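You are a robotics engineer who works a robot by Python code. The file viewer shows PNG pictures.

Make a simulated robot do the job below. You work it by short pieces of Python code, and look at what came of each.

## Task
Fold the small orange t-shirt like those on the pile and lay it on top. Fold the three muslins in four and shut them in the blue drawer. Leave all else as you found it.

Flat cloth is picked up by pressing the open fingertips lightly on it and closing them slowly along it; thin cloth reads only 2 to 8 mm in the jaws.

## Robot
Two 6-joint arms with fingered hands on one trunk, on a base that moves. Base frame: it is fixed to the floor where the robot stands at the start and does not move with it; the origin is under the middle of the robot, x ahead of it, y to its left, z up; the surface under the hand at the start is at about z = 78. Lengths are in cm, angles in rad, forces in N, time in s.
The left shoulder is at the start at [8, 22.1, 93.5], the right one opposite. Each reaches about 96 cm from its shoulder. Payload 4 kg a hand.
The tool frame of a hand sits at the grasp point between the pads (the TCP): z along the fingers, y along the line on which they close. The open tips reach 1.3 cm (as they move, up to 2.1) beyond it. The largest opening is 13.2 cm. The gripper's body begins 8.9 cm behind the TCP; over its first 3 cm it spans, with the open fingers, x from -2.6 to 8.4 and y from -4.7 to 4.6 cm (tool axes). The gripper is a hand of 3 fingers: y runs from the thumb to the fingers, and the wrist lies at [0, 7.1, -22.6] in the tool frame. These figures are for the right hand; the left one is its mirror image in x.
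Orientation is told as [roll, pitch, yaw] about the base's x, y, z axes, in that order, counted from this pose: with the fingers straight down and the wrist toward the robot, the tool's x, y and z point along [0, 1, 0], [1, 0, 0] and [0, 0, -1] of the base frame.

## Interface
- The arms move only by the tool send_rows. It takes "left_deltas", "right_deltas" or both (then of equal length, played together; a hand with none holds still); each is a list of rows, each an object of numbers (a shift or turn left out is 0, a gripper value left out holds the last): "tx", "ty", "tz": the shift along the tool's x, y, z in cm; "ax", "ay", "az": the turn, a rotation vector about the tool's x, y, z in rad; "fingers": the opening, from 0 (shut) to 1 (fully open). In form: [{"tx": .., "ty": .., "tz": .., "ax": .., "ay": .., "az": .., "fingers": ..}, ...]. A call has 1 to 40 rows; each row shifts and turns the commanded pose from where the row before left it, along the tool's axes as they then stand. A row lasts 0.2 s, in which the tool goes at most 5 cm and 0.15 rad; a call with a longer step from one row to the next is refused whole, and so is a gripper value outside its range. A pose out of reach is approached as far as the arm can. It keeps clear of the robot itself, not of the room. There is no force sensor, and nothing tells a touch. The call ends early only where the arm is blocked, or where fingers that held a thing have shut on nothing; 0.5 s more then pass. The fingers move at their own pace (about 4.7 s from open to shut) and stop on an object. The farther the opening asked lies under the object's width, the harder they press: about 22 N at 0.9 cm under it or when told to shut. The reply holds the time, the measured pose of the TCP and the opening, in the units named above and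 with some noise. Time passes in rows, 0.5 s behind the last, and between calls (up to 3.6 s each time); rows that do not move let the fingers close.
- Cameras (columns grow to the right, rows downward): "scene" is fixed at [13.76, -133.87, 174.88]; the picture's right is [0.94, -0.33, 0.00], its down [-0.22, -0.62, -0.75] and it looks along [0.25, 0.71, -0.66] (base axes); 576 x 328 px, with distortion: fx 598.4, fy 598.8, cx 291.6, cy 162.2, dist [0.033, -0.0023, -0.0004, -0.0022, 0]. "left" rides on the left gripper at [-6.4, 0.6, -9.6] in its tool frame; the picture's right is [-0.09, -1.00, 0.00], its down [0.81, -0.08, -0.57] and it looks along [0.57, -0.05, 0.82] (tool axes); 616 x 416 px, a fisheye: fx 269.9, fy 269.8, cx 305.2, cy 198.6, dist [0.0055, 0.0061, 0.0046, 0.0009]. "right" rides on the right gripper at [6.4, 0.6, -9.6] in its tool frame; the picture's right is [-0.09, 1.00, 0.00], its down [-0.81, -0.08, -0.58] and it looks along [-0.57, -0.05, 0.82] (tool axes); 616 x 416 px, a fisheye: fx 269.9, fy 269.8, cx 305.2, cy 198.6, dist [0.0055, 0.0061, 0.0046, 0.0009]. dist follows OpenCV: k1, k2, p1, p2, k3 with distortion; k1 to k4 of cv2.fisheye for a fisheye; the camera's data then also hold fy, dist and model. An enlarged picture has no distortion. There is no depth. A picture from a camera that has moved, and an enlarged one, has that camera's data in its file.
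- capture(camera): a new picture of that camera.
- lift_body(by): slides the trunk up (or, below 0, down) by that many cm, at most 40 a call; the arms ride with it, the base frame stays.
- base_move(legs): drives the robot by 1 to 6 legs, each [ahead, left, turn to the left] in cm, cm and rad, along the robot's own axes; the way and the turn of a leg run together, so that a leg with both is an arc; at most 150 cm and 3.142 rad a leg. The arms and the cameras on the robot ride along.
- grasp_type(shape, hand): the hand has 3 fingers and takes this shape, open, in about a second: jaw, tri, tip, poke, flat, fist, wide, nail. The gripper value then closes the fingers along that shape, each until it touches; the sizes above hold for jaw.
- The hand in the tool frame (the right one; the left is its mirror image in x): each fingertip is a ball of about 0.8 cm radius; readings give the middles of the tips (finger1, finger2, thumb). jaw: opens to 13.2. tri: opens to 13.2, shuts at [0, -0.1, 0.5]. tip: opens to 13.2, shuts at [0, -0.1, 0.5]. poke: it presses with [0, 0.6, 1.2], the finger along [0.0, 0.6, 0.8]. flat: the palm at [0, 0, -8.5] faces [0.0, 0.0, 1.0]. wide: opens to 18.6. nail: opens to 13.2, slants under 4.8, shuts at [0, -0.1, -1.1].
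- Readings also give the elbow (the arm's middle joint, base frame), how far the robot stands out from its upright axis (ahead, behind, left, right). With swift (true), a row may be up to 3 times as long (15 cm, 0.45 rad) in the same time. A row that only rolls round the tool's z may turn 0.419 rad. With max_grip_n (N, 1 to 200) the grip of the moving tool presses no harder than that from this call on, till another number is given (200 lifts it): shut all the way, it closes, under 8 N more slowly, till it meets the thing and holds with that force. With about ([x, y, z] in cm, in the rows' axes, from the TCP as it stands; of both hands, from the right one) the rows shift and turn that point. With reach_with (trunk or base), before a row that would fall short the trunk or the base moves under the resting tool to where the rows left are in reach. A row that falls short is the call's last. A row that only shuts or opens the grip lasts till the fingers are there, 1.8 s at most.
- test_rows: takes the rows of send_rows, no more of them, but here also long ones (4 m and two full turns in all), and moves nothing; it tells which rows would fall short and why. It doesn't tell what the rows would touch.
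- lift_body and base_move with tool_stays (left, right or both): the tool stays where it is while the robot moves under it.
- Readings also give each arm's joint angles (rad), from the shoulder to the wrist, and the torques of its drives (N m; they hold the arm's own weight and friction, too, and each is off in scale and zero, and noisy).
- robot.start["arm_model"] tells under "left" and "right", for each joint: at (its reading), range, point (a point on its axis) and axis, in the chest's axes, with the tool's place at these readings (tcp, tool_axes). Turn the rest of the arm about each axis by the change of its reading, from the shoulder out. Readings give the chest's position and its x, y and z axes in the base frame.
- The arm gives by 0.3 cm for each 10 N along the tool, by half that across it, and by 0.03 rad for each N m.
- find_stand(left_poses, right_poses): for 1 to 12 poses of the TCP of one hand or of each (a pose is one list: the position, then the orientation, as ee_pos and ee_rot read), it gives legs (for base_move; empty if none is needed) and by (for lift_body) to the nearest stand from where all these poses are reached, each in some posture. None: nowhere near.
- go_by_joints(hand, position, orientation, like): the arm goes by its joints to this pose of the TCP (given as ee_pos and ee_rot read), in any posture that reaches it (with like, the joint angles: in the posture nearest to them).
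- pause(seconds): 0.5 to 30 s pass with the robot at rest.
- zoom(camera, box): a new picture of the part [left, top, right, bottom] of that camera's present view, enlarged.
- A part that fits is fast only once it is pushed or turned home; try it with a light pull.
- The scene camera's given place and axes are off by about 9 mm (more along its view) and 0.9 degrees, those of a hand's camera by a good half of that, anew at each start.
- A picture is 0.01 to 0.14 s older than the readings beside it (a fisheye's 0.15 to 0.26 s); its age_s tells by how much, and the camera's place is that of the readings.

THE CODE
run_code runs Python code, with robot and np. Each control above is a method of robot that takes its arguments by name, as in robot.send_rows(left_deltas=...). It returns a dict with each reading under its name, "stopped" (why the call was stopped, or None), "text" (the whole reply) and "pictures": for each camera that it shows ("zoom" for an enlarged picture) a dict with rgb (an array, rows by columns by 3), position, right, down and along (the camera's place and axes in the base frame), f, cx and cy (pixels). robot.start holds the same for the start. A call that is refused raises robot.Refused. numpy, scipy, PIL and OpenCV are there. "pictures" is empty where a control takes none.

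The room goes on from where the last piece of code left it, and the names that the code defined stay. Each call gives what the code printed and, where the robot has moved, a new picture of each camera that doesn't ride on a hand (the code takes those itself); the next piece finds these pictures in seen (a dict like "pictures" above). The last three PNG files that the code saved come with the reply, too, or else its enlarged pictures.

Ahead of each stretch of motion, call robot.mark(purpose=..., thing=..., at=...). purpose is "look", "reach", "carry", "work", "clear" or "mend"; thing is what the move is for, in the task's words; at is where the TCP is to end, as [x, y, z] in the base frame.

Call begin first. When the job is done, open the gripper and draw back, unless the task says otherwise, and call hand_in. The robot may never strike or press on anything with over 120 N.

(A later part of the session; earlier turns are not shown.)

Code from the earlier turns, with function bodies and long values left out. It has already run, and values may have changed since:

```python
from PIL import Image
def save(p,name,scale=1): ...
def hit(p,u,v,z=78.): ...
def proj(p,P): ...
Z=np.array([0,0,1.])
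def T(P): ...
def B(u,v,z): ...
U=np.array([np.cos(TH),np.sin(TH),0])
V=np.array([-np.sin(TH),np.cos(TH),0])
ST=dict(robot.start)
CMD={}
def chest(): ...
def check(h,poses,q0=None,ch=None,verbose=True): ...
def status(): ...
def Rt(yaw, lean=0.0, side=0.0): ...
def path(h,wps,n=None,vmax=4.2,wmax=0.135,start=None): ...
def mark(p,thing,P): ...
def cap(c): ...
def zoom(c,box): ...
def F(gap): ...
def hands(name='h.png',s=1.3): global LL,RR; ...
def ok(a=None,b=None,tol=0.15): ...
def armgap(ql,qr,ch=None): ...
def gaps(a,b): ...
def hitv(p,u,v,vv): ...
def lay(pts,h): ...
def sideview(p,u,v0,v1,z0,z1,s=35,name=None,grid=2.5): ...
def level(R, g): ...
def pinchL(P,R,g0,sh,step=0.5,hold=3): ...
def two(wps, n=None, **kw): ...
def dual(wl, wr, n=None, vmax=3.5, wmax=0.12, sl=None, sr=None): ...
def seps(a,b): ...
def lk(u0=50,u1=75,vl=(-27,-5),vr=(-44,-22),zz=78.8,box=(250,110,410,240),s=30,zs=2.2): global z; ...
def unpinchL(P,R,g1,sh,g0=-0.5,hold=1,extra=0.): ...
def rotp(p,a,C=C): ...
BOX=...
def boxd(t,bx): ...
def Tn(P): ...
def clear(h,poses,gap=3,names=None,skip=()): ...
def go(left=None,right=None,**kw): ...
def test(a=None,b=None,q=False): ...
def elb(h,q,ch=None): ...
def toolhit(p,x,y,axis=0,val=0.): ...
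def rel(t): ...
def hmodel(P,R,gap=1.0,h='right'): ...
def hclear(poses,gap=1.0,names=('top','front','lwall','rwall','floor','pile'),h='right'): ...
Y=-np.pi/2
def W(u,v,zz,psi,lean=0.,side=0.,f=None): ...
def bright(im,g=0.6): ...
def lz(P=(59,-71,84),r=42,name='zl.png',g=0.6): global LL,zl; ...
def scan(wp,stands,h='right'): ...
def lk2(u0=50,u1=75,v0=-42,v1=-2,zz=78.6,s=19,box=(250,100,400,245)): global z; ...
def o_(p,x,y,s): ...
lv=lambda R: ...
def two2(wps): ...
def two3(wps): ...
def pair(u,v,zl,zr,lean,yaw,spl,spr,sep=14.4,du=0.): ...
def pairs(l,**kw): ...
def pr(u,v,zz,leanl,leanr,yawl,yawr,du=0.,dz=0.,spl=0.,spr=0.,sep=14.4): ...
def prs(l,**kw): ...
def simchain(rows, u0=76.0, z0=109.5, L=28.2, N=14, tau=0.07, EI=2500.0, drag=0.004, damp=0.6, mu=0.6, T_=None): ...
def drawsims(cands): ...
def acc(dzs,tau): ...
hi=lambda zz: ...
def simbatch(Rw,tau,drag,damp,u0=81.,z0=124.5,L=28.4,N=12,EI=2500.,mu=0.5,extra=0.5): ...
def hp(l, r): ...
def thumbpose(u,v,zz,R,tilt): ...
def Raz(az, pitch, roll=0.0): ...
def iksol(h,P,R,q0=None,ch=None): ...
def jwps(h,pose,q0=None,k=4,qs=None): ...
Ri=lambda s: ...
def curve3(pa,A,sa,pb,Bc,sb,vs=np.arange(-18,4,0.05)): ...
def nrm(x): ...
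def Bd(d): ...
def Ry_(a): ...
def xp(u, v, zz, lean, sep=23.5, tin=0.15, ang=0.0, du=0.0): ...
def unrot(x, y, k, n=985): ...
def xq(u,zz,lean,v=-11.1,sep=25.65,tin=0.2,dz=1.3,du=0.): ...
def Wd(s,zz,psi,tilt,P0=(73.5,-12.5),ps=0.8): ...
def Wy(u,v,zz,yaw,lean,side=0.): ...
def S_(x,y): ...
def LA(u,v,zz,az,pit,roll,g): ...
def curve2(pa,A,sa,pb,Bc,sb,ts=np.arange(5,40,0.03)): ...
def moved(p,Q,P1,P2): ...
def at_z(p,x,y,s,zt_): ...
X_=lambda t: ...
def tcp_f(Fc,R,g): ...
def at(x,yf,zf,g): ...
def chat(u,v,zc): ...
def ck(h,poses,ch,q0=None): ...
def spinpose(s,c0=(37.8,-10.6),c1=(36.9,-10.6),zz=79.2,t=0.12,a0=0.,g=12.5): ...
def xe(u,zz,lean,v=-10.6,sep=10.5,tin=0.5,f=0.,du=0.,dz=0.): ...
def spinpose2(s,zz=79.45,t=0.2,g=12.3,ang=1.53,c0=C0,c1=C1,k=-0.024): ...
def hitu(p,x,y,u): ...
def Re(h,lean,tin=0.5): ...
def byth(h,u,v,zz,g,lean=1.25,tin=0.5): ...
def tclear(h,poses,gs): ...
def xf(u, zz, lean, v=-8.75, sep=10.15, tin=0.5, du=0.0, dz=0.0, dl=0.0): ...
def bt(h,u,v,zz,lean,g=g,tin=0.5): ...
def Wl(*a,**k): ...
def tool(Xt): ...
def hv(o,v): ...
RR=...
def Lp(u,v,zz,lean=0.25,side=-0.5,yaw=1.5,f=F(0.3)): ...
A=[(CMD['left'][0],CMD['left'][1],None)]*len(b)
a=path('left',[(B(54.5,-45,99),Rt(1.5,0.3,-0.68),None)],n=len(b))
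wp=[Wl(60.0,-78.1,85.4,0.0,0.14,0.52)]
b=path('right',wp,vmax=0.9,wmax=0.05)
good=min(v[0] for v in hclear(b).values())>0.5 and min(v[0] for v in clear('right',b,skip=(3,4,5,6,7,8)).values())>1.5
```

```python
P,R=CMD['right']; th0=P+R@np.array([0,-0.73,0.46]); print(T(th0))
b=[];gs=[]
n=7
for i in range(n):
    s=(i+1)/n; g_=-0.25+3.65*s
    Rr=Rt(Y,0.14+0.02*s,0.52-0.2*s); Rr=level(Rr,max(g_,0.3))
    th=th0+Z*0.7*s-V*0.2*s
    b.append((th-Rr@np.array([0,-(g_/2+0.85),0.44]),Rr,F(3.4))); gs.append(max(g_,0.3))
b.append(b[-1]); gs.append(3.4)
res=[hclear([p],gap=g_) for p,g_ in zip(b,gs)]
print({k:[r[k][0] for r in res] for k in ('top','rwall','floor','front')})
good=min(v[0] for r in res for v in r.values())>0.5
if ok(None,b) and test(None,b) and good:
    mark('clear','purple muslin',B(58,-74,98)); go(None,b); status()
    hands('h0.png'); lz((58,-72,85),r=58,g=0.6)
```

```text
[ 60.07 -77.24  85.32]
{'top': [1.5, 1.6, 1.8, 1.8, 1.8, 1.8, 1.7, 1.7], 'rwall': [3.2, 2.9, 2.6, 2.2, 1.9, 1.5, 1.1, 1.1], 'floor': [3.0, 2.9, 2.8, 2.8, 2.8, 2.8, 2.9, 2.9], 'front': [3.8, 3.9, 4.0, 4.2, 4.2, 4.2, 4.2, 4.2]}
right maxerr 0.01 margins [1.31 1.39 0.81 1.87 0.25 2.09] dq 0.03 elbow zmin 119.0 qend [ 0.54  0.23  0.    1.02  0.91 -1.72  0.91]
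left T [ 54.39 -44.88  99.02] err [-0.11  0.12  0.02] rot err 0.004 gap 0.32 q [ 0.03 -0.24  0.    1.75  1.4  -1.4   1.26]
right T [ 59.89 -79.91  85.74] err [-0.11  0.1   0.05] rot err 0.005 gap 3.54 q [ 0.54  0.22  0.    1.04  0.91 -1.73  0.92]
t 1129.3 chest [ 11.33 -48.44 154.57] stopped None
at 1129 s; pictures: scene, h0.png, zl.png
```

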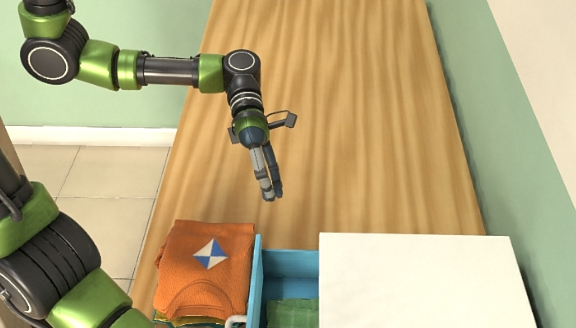

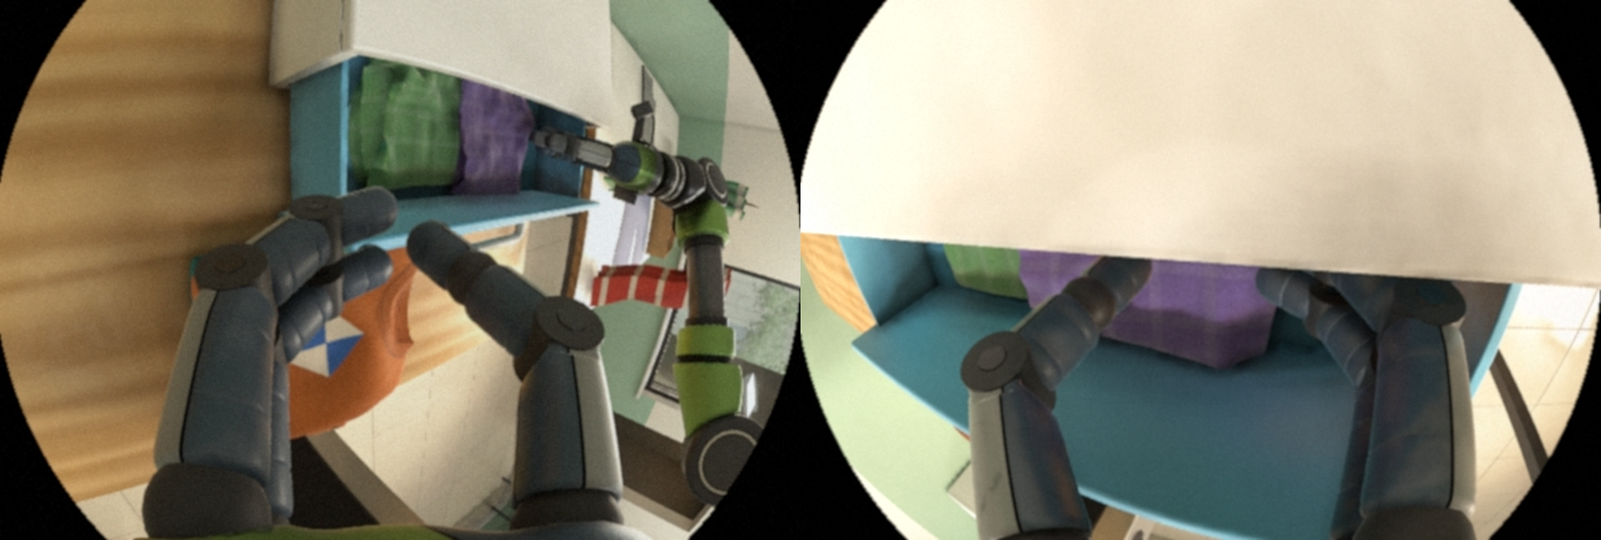

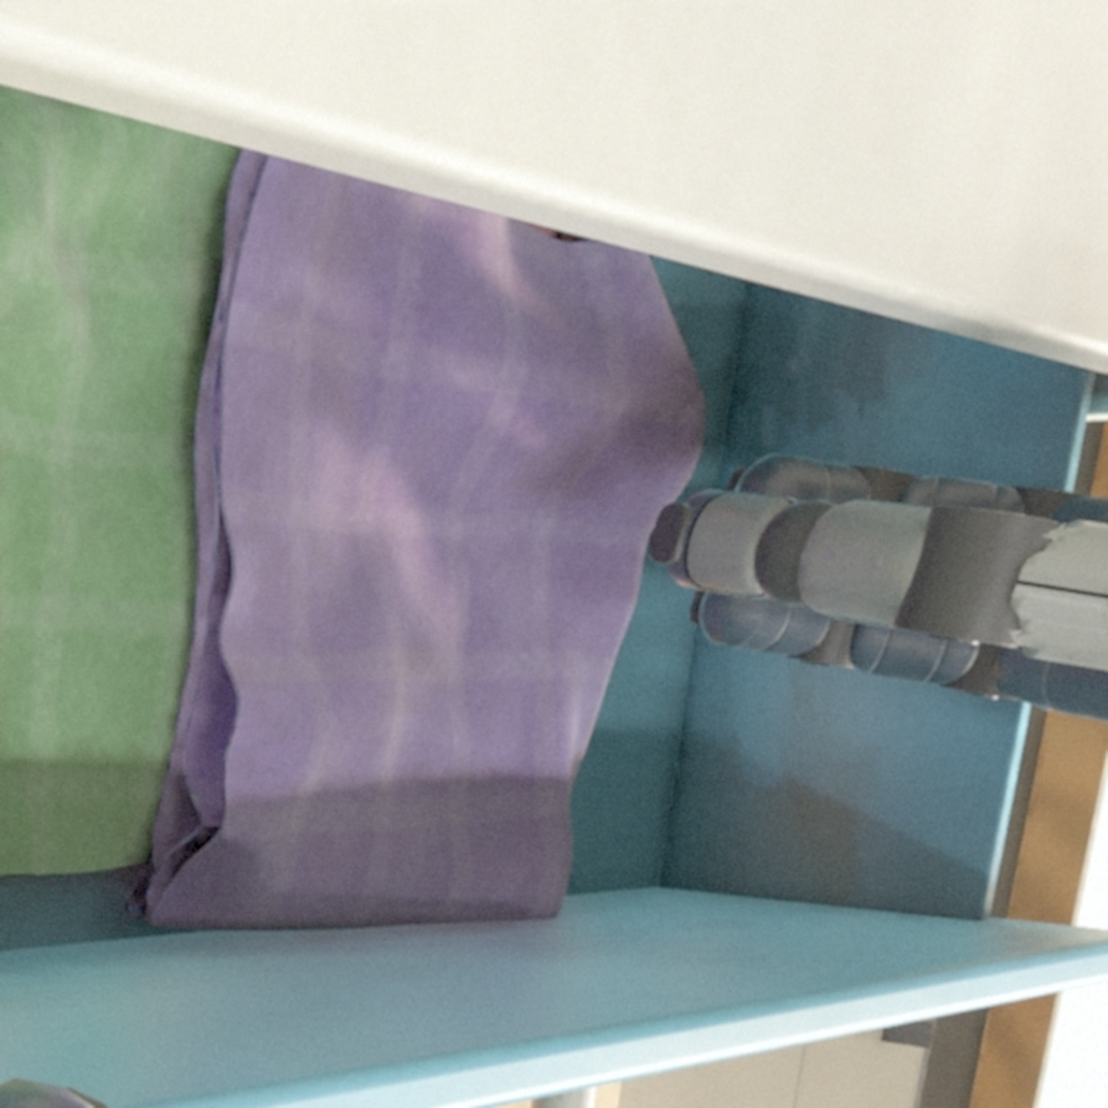

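```python
f_=F(3.4)
wp=[W(59.7,-79.6,88.6,0,0.17,0.27,f_),W(58.6,-78,93.5,0,0.2,0.17,f_),W(55.5,-74,98,0,0.27,0.08,f_)]
b=path('right',wp,vmax=2.6,wmax=0.08)
print(len(b),hclear(b,gap=3.5),clear('right',b,skip=(3,4,5,6,7,8)))
for ln in (0.5,0.7,0.9):
    ps=[W(u,-69.3,89,0,ln,0) for u in np.linspace(47.5,60.3,6)]
    print(ln,ck('right',ps,chest())[0])
good=min(v[0] for v in hclear(b,gap=3.5).values())>0.5
if ok(None,b) and test(None,b) and good:
    go(None,b); status()
    hands('h0.png'); lz((58,-68,84),r=72,g=0.6)
    c=proj(RR,B(58,-70,83))[0]; print(c); zr=zoom('right',(max(c[0]-150,0),max(c[1]-120,0),max(c[0]-150,0)+300,max(c[1]-120,0)+240)); save(bright(zr['rgb'],0.6),'zr.png',2)
```

```text
8 {'top': (1.5, 2, 0), 'front': (4.3, 0, 18), 'lwall': (22.4, 7, 21), 'rwall': (1.2, 0, 5), 'floor': (3.5, 0, 10), 'pile': (14.3, 7, 20)} {'pile': (28.3, 4, 0), 'case': (8.5, 0, 2), 'front': (8.4, 0, 2), 'lwall': (38.2, 7, 2), 'rwall': (10.5, 0, 2), 'top': (8.6, 0, 2), 'floor': (18.7, 0, 2)}
0.5 err 0.00 mg [1.55 0.67 0.72 2.   0.72 2.01] elb 7.4 elbz 117.0
0.7 err 0.00 mg [1.48 0.61 0.77 1.85 0.82 2.27] elb 5.6 elbz 117.2
0.9 err 0.02 mg [1.38 0.58 0.86 1.66 0.85 2.6 ] elb 3.7 elbz 117.5
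right maxerr 0.01 margins [1.33 1.01 0.68 1.96 0.21 1.74] dq 0.17 elbow zmin 116.9 qend [ 0.38 -0.14  0.    1.88  0.83 -1.76  1.26]
left T [ 54.39 -44.83  99.02] err [-0.11  0.17  0.02] rot err 0.004 gap 0.32 q [ 0.03 -0.24  0.    1.75  1.4  -1.4   1.26]
right T [ 55.43 -73.84  98.03] err [-0.07  0.16  0.03] rot err 0.004 gap 3.54 q [ 0.38 -0.14  0.    1.89  0.83 -1.76  1.26]
t 1131.3 chest [ 11.24 -48.36 154.57] stopped None
[281.356 124.109]
at 1131 s; pictures: scene, h0.png, zl.png, zr.png
```

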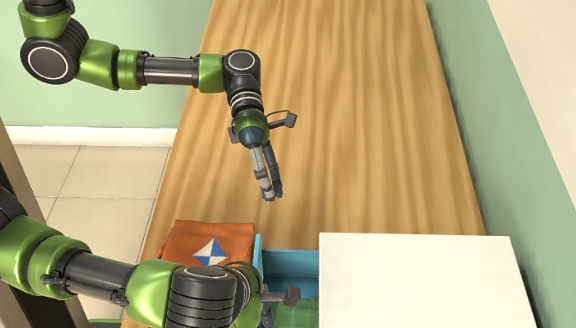

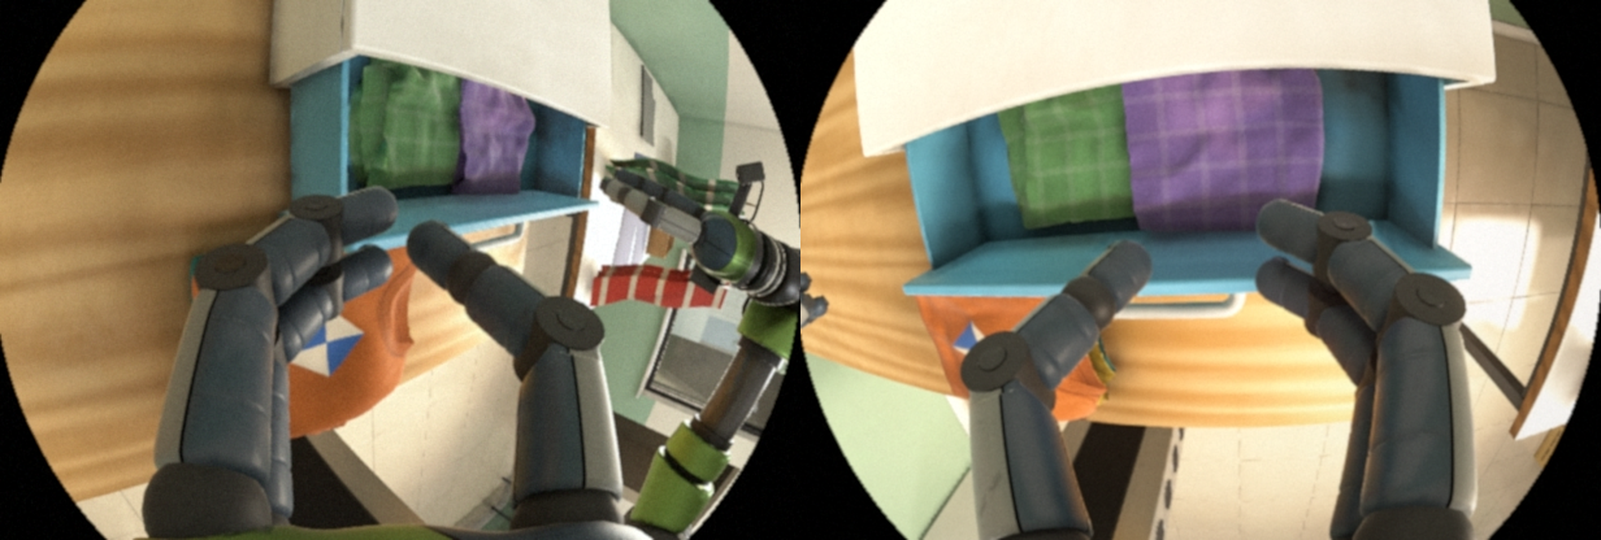

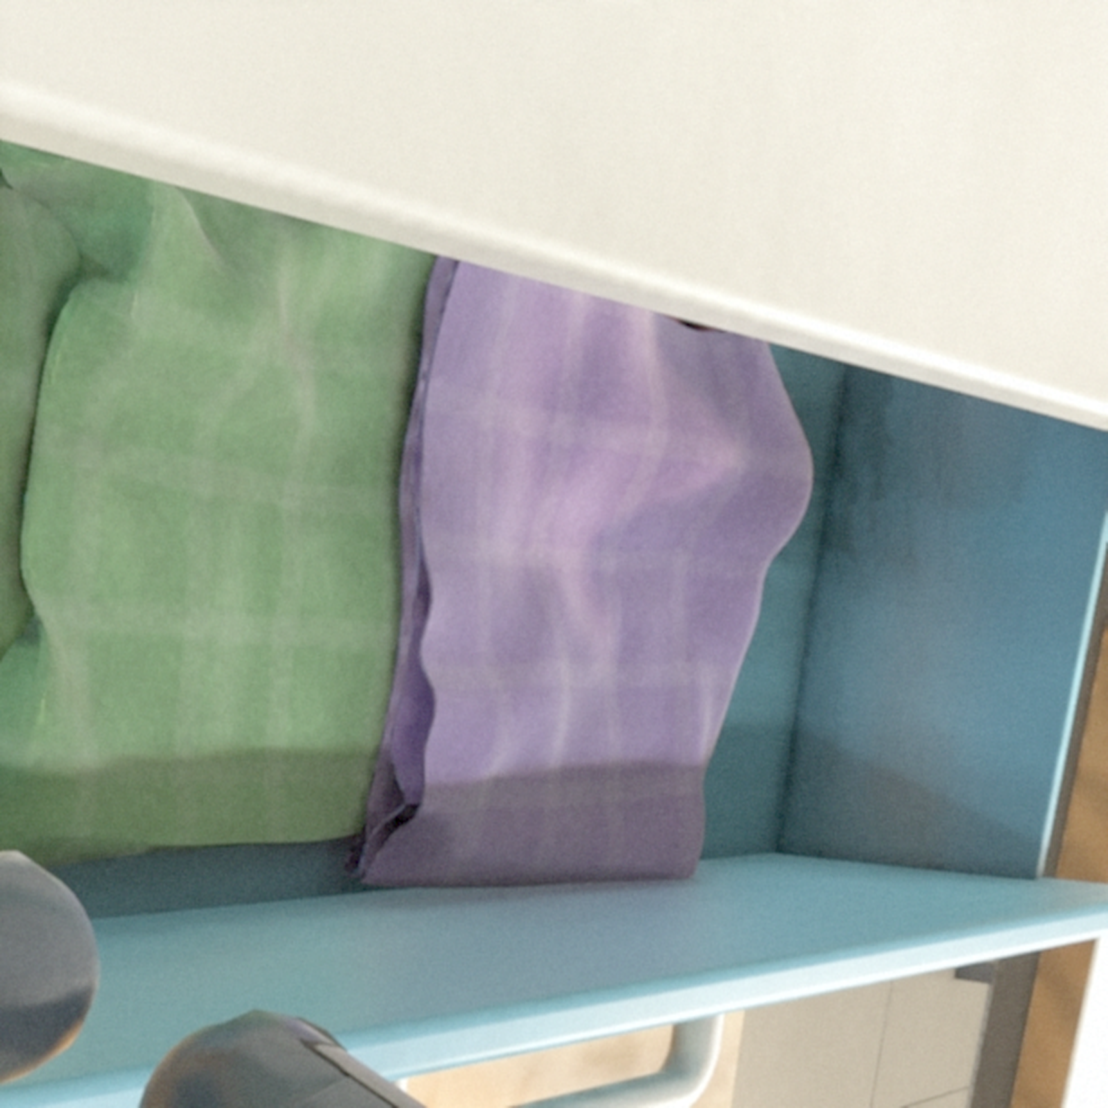

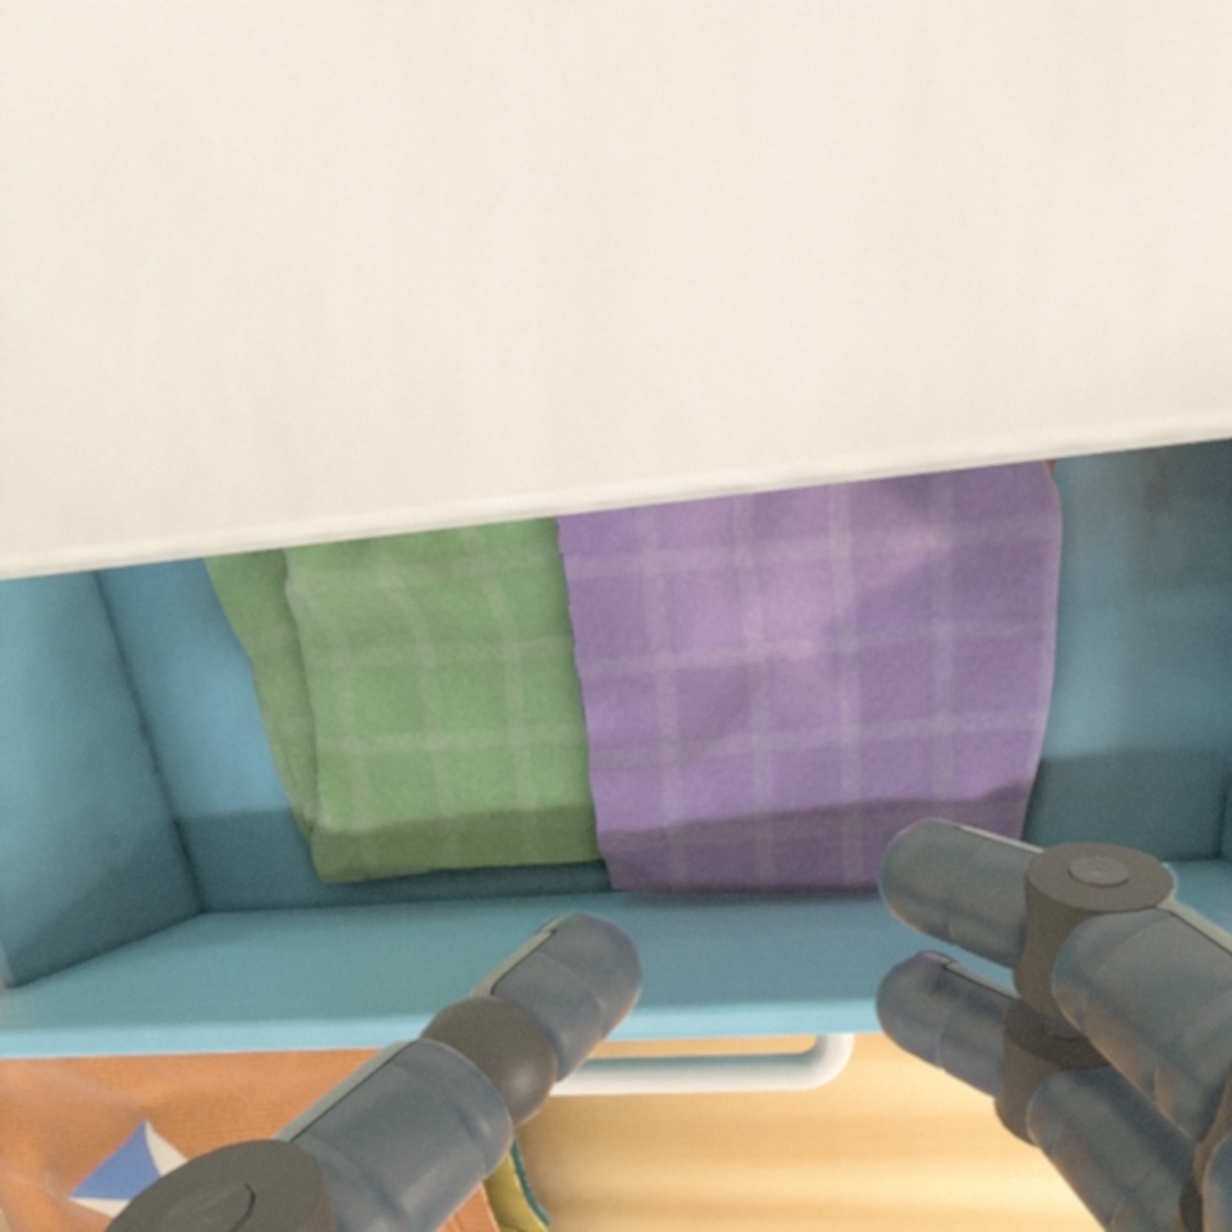

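```python
print(BOX['front'],BOX['pile'])
HBo=np.array([57.95-10.6,-69.3,86.35])
def pushpose(face,psi,ln,zz=89.3,v=-69.3,g=0.3):
    R=Rt(Y-psi,ln,0); t,r=hmodel(B(0,0,0),R,g)
    m=t[:,2]-r<(91.2-zz)
    off=(t[m,0]+r[m]).max()
    return (B(face-off,v,zz),R,F(g)),off
for psi in (0,-0.4,-0.8,-1.2,-1.57):
    for ln in (0.35,0.6,0.85,1.0):
        ps=[pushpose(f,psi,ln)[0] for f in np.linspace(50.2,62,5)]
        t,r=hmodel(ps[0][0]+U*1.0,ps[0][1],0.3); dh=(np.hypot(t[:,0]-HBo[0],t[:,2]-HBo[2])-r-0.55).min()
        i=int(np.argmax(np.where(t[:,2]-r<91.2,t[:,0]+r,-99)))
        print(psi,ln,ck('right',ps,chest())[0],'handle %.1f'%dh,'off %.2f'%pushpose(50,psi,ln)[1],'pt',i,hclear(ps[-1:],0.3,names=('top',))['top'][0])
```

```text
((51.2, 52.3), (-90.4, -48.2), (78.5, 91.2)) ((32.5, 51.2), (-62, -38), (78, 86.5))
0 0.35 err 0.00 mg [1.6  0.75 0.72 2.09 0.61 1.85] elb 8.8 elbz 116.9 handle 0.7 off 2.25 pt 0 1.2
0 0.6 err 0.00 mg [1.52 0.65 0.74 1.94 0.78 2.13] elb 6.8 elbz 117.2 handle 0.6 off 2.22 pt 0 1.1
0 0.85 err 0.00 mg [1.42 0.6  0.83 1.72 0.86 2.51] elb 4.6 elbz 117.5 handle 0.7 off 2.12 pt 0 1.0
0 1.0 err 0.01 mg [1.35 0.59 0.92 1.55 0.85 2.79] elb 3.5 elbz 117.7 handle 0.8 off 2.02 pt 0 1.0
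-0.4 0.35 err 0.01 mg [1.65 0.8  0.73 2.23 0.4  2.11] elb 10.0 elbz 116.9 handle 0.9 off 2.53 pt 0 1.1
-0.4 0.6 err 0.00 mg [1.59 0.68 0.71 2.16 0.63 2.32] elb 8.0 elbz 117.0 handle 0.9 off 2.47 pt 0 1.1
-0.4 0.85 err 0.00 mg [1.5  0.6  0.77 2.   0.82 2.6 ] elb 5.9 elbz 117.4 handle 1.0 off 2.31 pt 0 1.0
-0.4 1.0 err 0.00 mg [1.44 0.58 0.84 1.87 0.9  2.83] elb 4.7 elbz 117.6 handle 1.2 off 2.18 pt 0 1.0
-0.8 0.35 err 0.00 mg [1.73 0.83 0.73 2.41 0.24 2.38] elb 11.2 elbz 116.9 handle 0.8 off 2.90 pt 2 1.0
-0.8 0.6 err 0.01 mg [1.69 0.7  0.68 2.39 0.5  2.52] elb 9.5 elbz 116.9 handle 0.9 off 2.51 pt 0 1.0
-0.8 0.85 err 0.01 mg [1.63 0.61 0.71 2.29 0.79 2.71] elb 7.9 elbz 117.3 handle 0.9 off 2.35 pt 0 1.0
-0.8 1.0 err 0.00 mg [1.59 0.57 0.77 2.18 0.97 2.87] elb 6.9 elbz 117.6 handle 0.7 off 2.21 pt 0 1.0
-1.2 0.35 err 0.00 mg [1.82 0.86 0.74 2.63 0.13 2.68] elb 12.4 elbz 116.9 handle 0.7 off 2.74 pt 1 0.7
-1.2 0.6 err 0.00 mg [1.81 0.73 0.67 2.63 0.41 2.75] elb 11.0 elbz 116.9 handle 0.7 off 2.36 pt 0 1.0
-1.2 0.85 err 0.02 mg [1.79 0.61 0.68 2.59 0.73 2.84] elb 10.5 elbz 117.3 handle 0.6 off 2.23 pt 0 1.0
-1.2 1.0 err 0.00 mg [1.77 0.57 0.73 2.54 0.94 2.91] elb 10.1 elbz 117.6 handle 0.4 off 2.11 pt 0 1.0
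-1.57 0.35 err 0.00 mg [1.82 0.87 0.74 2.85 0.09 2.96] elb 13.1 elbz 116.9 handle 0.7 off 2.85 pt 2 1.0
-1.57 0.6 err 0.00 mg [1.81 0.74 0.68 2.86 0.37 2.95] elb 12.4 elbz 116.9 handle 0.8 off 2.07 pt 1 1.0
-1.57 0.85 err 0.00 mg [1.79 0.62 0.68 2.85 0.7  2.93] elb 12.4 elbz 117.2 handle 0.5 off 1.99 pt 0 1.1
-1.57 1.0 err 0.00 mg [1.78 0.57 0.72 2.83 0.92 2.91] elb 12.5 elbz 117.5 handle 0.3 off 1.91 pt 0 1.0
at 1131 s; pictures: none, as the robot has not moved
```

```python
pp=lambda face,zz=89.4: pushpose(face,-0.4,0.45,zz)[0]
p0=pp(50.3)
b1=path('right',[(B(50.5,-71.3,96.3),Rt(Y+0.25,0.38,0.03),F(0.3)),(p0[0]+Z*3.2-U*0.1,p0[1],F(0.3)),p0],vmax=2.6,wmax=0.1)
faces=[50.7,51.4,52.5,54,55.7,57.3,58.7,59.8,60.6,61.05,61.2]
b2=[pp(f) for f in faces]
gs=np.clip(3.5-0.56*(np.arange(len(b1))+0.5),0.3,None)
res=[hclear([p],gap=g_) for p,g_ in zip(b1,gs)]
print(len(b1),{k:[r[k][0] for r in res] for k in ('top','front','pile')})
def dhandle(p,g_):
    t,r=hmodel(p[0],p[1],g_); return round(float((np.hypot(t[:,0]-HBo[0],t[:,2]-HBo[2])-r-0.55).min()),1)
print([dhandle(p,g_) for p,g_ in zip(b1,gs)])
b=b1+b2; A=[(CMD['left'][0],CMD['left'][1],None)]*len(b)
print(min(elb('right',q) for q in check('right',b,verbose=False)[0]),gaps(A,b))
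good=min(r[k][0] for r in res for k in ('top','front','pile'))>0.5 and min(dhandle(p,g_) for p,g_ in zip(b1,gs))>0.5
if ok(None,b) and test(None,b) and good:
    mark('reach','blue drawer',p0[0]); go(None,b1); tq0=np.array(ST['right_joint torques']); status()
    mark('work','blue drawer',pp(61.8)[0]); go(None,b2); status(); print(tq0,ST['right_joint torques'])
    hands('h0.png'); z=zoom('scene',(270,215,370,327)); save(z,'z0.png',2)
    lz((62.5,-49,87),r=40,g=0.8)
```

```text
9 {'top': [7.8, 8.6, 9.5, 10.5, 11.6, 12.6, 12.8, 12.7, 12.7], 'front': [5.1, 4.8, 4.3, 3.7, 3.2, 2.3, 1.1, 0.9, 0.9], 'pile': [14.1, 13.5, 12.4, 11.4, 10.1, 8.5, 6.9, 5.8, 5.4]}
[11.1, 10.5, 9.5, 8.3, 7.0, 5.2, 3.1, 1.4, 0.8]
8.862414309328361 (16.7, 8, 3)
right maxerr 0.02 margins [1.49 0.73 0.56 2.04 0.24 1.76] dq 0.09 elbow zmin 116.9 qend [ 0.16 -0.13  0.    1.63  0.65 -1.51  0.82]
left T [ 54.36 -44.82  99.03] err [-0.14  0.18  0.03] rot err 0.004 gap 0.32 q [ 0.03 -0.24  0.    1.75  1.4  -1.4   1.26]
right T [ 47.66 -69.13  89.48] err [-0.13  0.17  0.08] rot err 0.006 gap 0.31 q [ 0.23 -0.42  0.    1.87  0.64 -1.51  0.73]
t 1134.2 chest [ 11.21 -48.36 154.57] stopped None
left T [ 54.36 -44.82  99.03] err [-0.14  0.18  0.03] rot err 0.004 gap 0.32 q [ 0.03 -0.24  0.    1.75  1.4  -1.4   1.26]
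right T [ 58.5  -69.18  89.43] err [-0.18  0.12  0.03] rot err 0.006 gap 0.31 q [ 0.15 -0.14  0.    1.65  0.64 -1.5   0.82]
t 1136.8 chest [ 11.2  -48.35 154.57] stopped None
[ 0.65  1.61 -0.57  6.54  0.34  0.12 -0.16] [0.0, 8.6, -0.22, 6.72, 0.4, 0.74, -0.29]
at 1137 s; pictures: scene, h0.png, z0.png, zl.png
```

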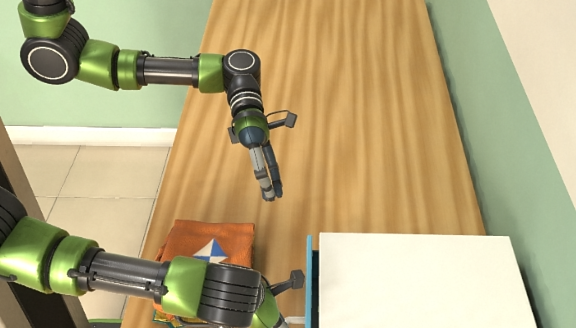

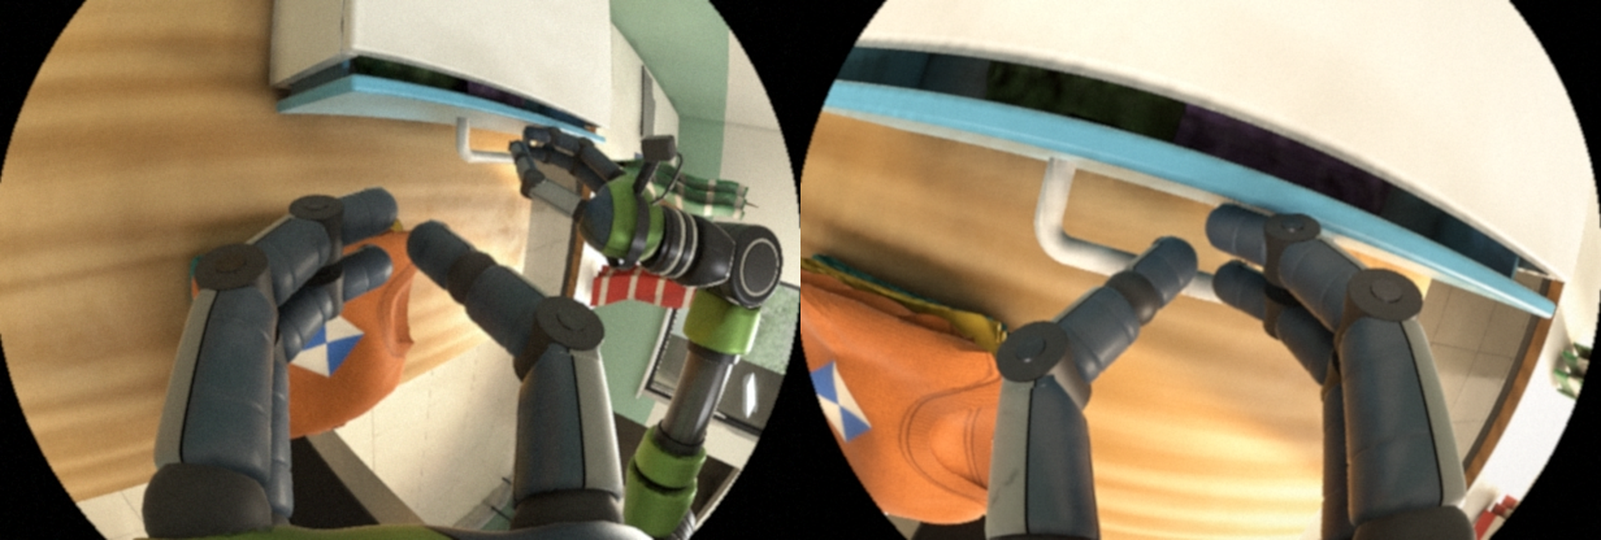

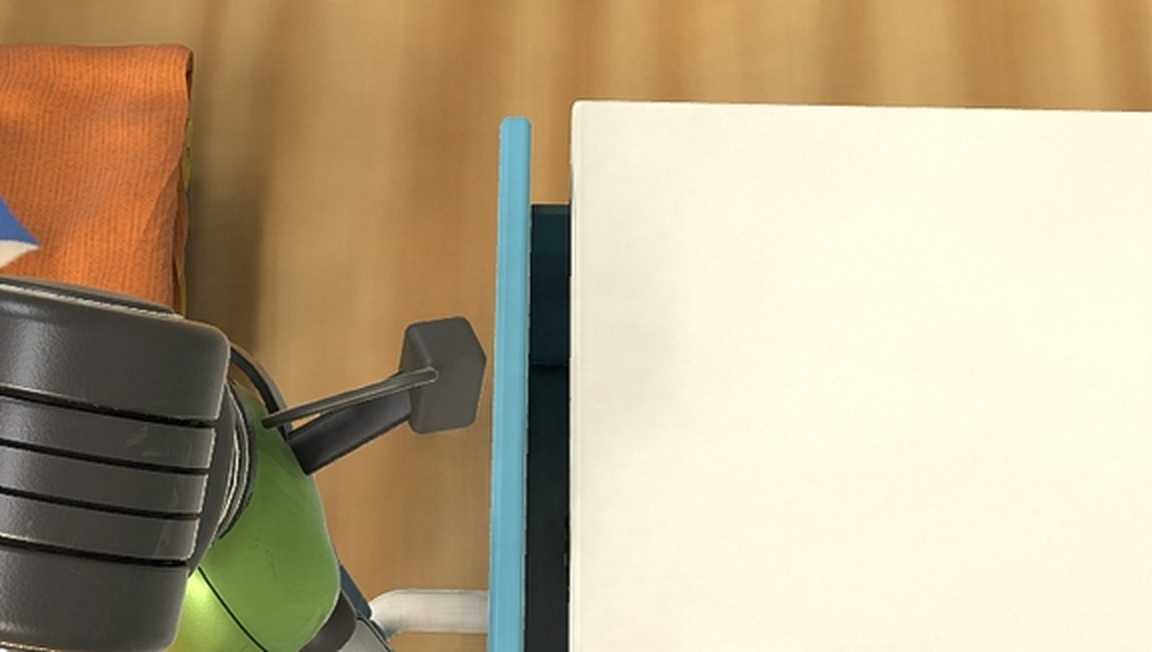

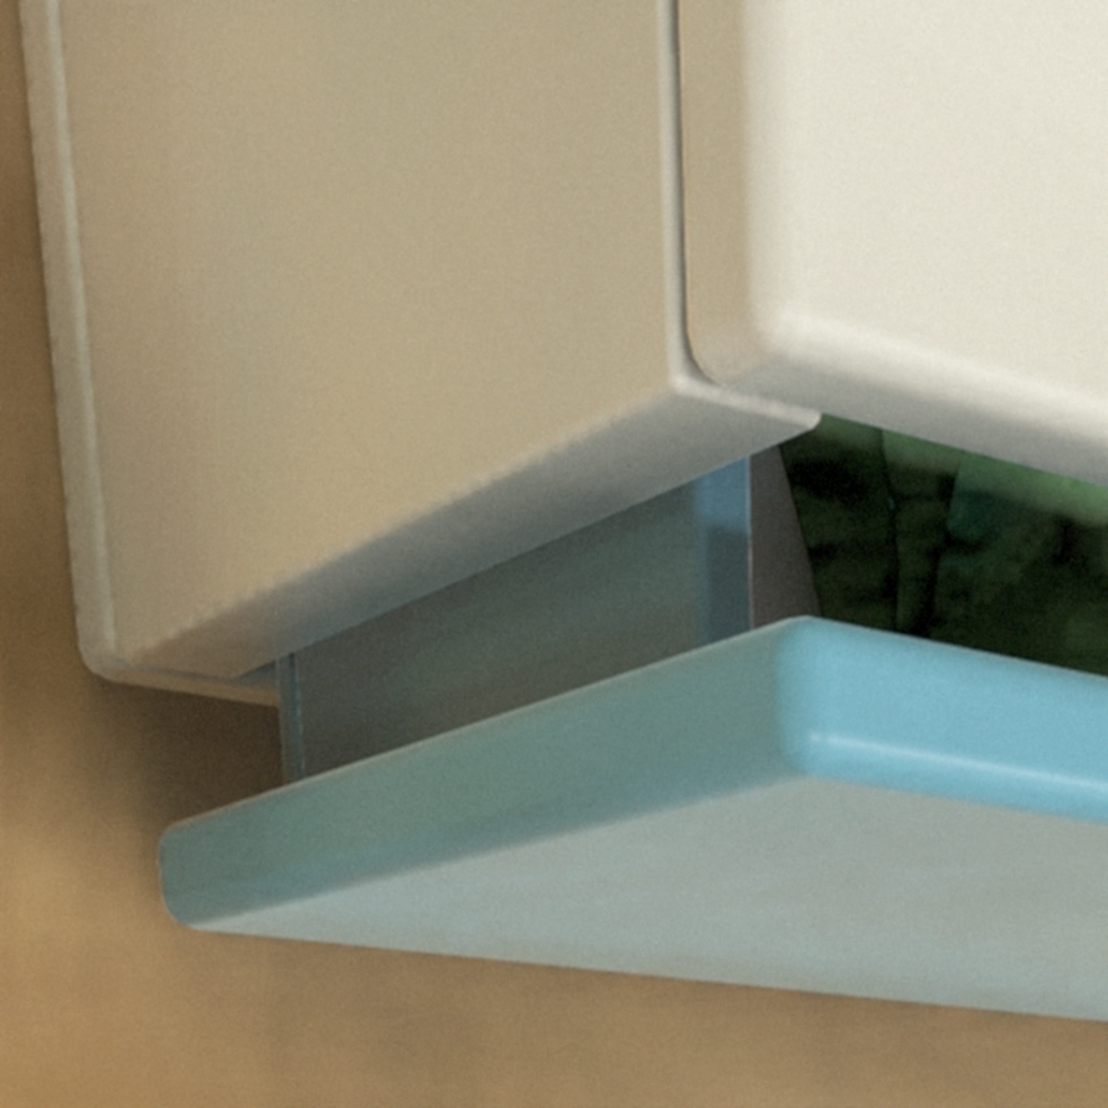

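```python
def frontx(p,rows=(240,262)):
    im=p['rgb'][rows[0]:rows[1],295:325].astype(float).mean(0); w=np.clip(im[:,2]-im[:,0],-200,200)
    i=int(np.argmax(w>0)); x=i-1+(0-w[i-1])/(w[i]-w[i-1]); return 295+x
S=cap('scene'); S0=robot.start['pictures']['scene']
x0,x1=frontx(S0),frontx(S); print(x0,x1,T(hit(S,x0,251,91.2))[0]-T(hit(S,x1,251,91.2))[0])
Image.fromarray(np.hstack([S0['rgb'][225:285,295:335],S['rgb'][225:285,295:335]])).resize((960,720),Image.BICUBIC).save('a.png')
```

```text
312.3880983182406 306.2932505818464 1.0999999999999943
at 1137 s; pictures: a.png
```

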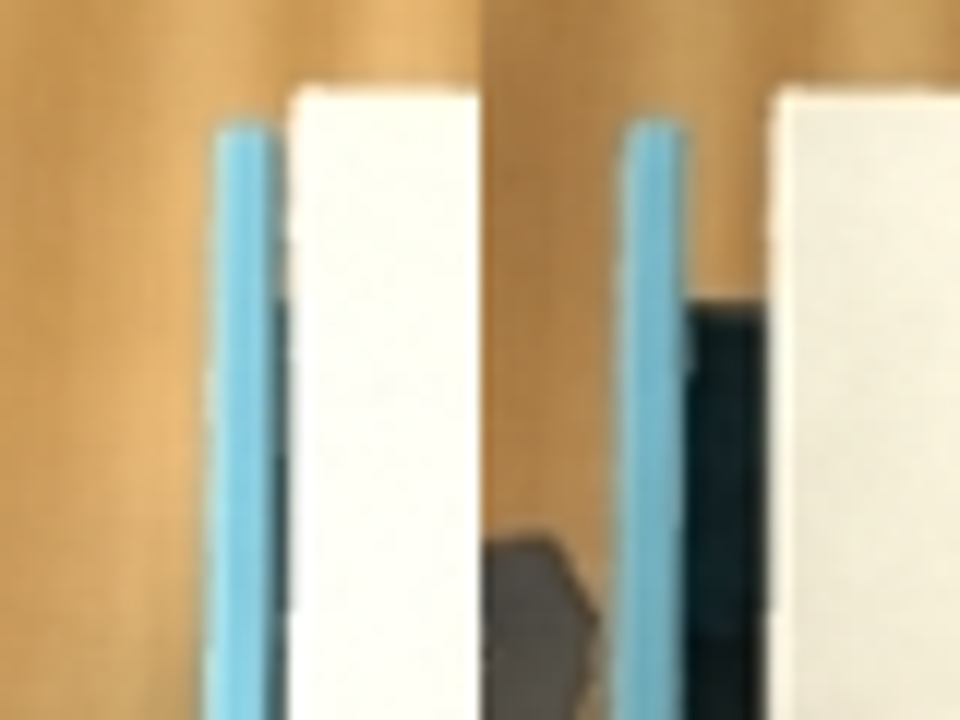

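```python
b=[pp(f) for f in (61.55,61.95,62.25,62.4,62.42)]
print(hclear(b[-1:],0.3,names=('top',)))
if ok(None,b) and test(None,b):
    go(None,b); status(); print(ST['right_joint torques'])
    S=cap('scene'); x1=frontx(S); print(x0,x1,T(hit(S,x0,251,91.2))[0]-T(hit(S,x1,251,91.2))[0])
    z=zoom('scene',(270,215,370,327)); save(z,'z0.png',1.6); hands('h0.png')
```

```text
{'top': (0.7, 0, 0)}
right maxerr 0.01 margins [1.71 1.03 0.94 2.21 0.5  2.18] dq 0.01 elbow zmin 116.9 qend [ 0.15 -0.09  0.    1.6   0.65 -1.51  0.82]
left T [ 54.31 -44.84  99.05] err [-0.19  0.16  0.05] rot err 0.004 gap 0.32 q [ 0.03 -0.24  0.    1.75  1.4  -1.4   1.26]
right T [ 59.58 -69.23  89.45] err [-0.32  0.07  0.05] rot err 0.006 gap 0.26 q [ 0.15 -0.11  0.    1.62  0.64 -1.5   0.83]
t 1138.2 chest [ 11.12 -48.38 154.58] stopped None
[0.2, 9.75, -0.17, 7.63, 0.59, 1.31, -0.49]
312.3880983182406 312.3401459854015 0.00999999999999801
at 1138 s; pictures: scene, z0.png, h0.png
```

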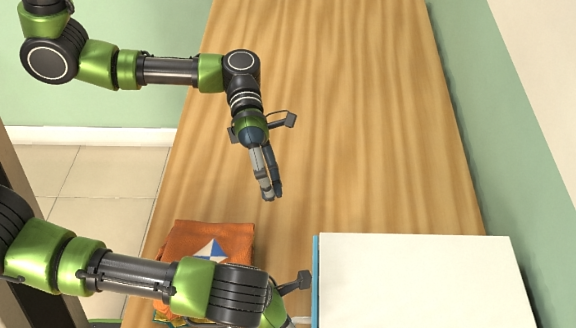

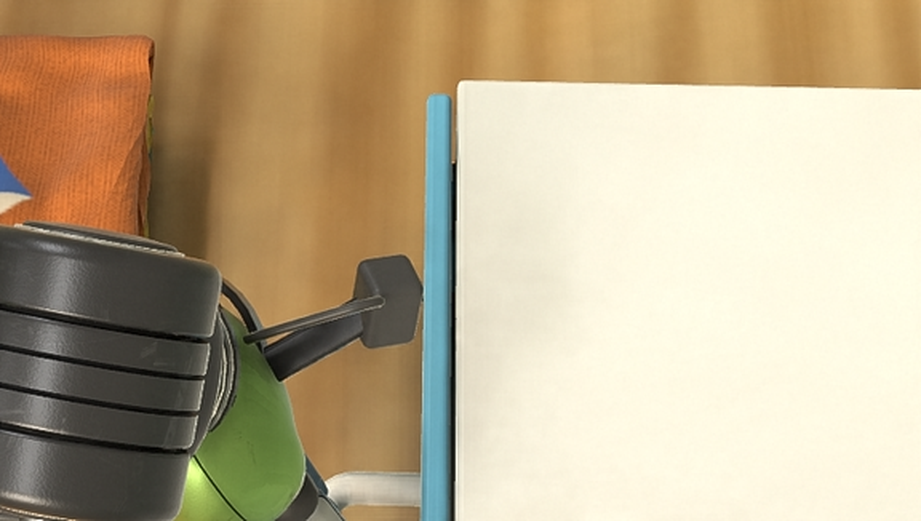

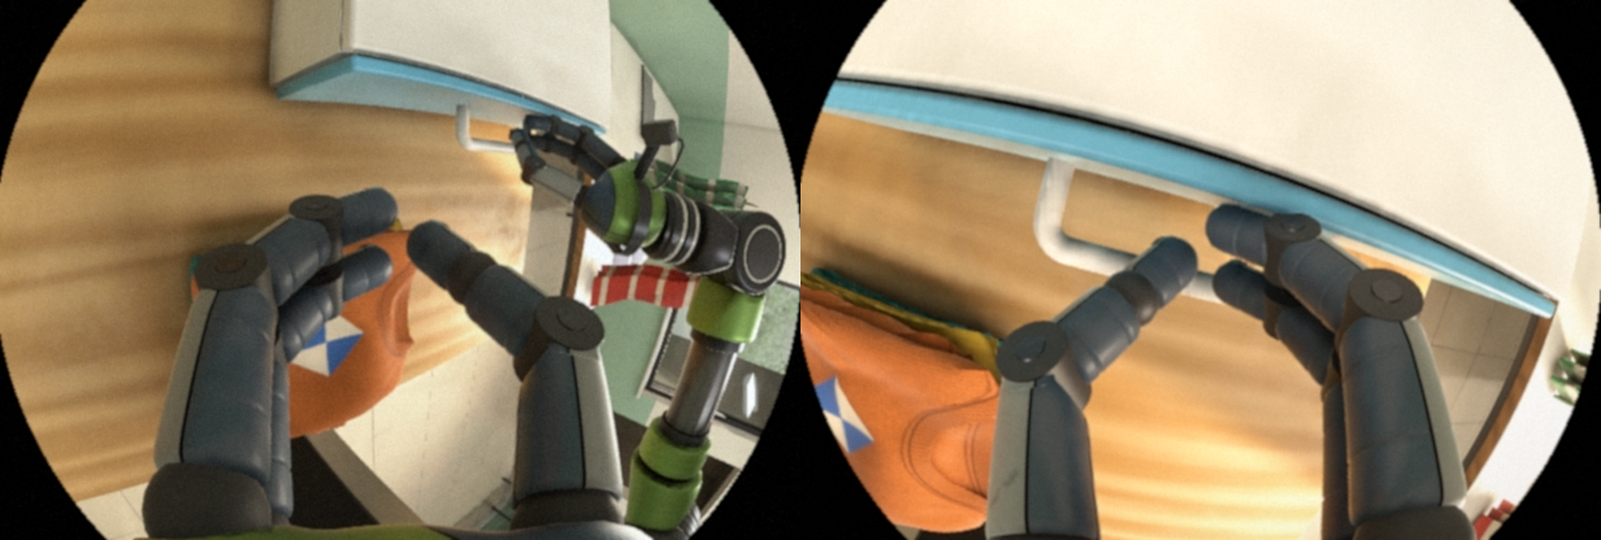

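```python
P,R=CMD['right']
b=path('right',[(P-U*1.5+Z*2.2,R,F(0.3)),(B(55.5,-70.5,97),Rt(Y+0.35,0.45),1.0),(B(54,-73,106),Rt(Y+0.25,0.45),1.0)],n=12)
a=path('left',[(B(52,-33,106),Rt(1.4,0.4,-0.45),1.0)],n=12)
b=b+[b[-1]]*0
gs=np.clip(0.3+0.56*(np.arange(12)-2),0.3,None)
res=[hclear([p],gap=g_,names=('top','pile')) for p,g_ in zip(b,gs)]
print({k:[r[k][0] for r in res] for k in ('top','pile')},gaps(a,b),min(elb('right',q) for q in check('right',b,verbose=False)[0]),min(elb('left',q) for q in check('left',a,verbose=False)[0]))
if ok(a,b) and test(a,b):
    mark('clear','blue drawer',b[-1][0]); go(a+[a[-1]]*2,b+[b[-1]]*2); status()
    hands('h0.png'); z=zoom('scene',(130,200,350,327)); save(z,'z0.png',2.2)
    S=cap('scene'); print(x0,frontx(S)); save(S['rgb'],'s.png',2.2)
```

```text
{'top': [0.9, 1.6, 2.7, 4.0, 5.5, 7.1, 8.7, 10.4, 12.0, 13.5, 14.7, 15.1], 'pile': [7.7, 8.2, 9.1, 9.9, 10.8, 11.8, 13.1, 14.5, 16.1, 17.8, 19.0, 19.3]} (16.9, 8, 3) 12.317397066603535 10.569023116497618
left maxerr 0.00 margins [1.53 0.85 0.46 1.47 0.23 1.71] dq 0.04 elbow zmin 117.2 qend [ 0.34 -0.3   0.    2.11  1.19 -1.77  1.27]
right maxerr 0.00 margins [1.54 0.91 0.38 2.11 0.11 1.89] dq 0.07 elbow zmin 116.9 qend [ 0.33 -0.22  0.    2.19  0.76 -1.9   1.11]
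left T [ 51.89 -32.9  105.95] err [-0.11  0.1  -0.05] rot err 0.004 gap 13.19 q [ 0.35 -0.31  0.    2.12  1.2  -1.78  1.27]
right T [ 53.91 -72.9  106.  ] err [-0.09  0.1   0.  ] rot err 0.003 gap 13.19 q [ 0.33 -0.23  0.    2.2   0.76 -1.89  1.11]
t 1141.9 chest [ 11.24 -48.35 154.57] stopped None
312.3880983182406 312.40344580043075
at 1142 s; pictures: scene, h0.png, z0.png, s.png
```

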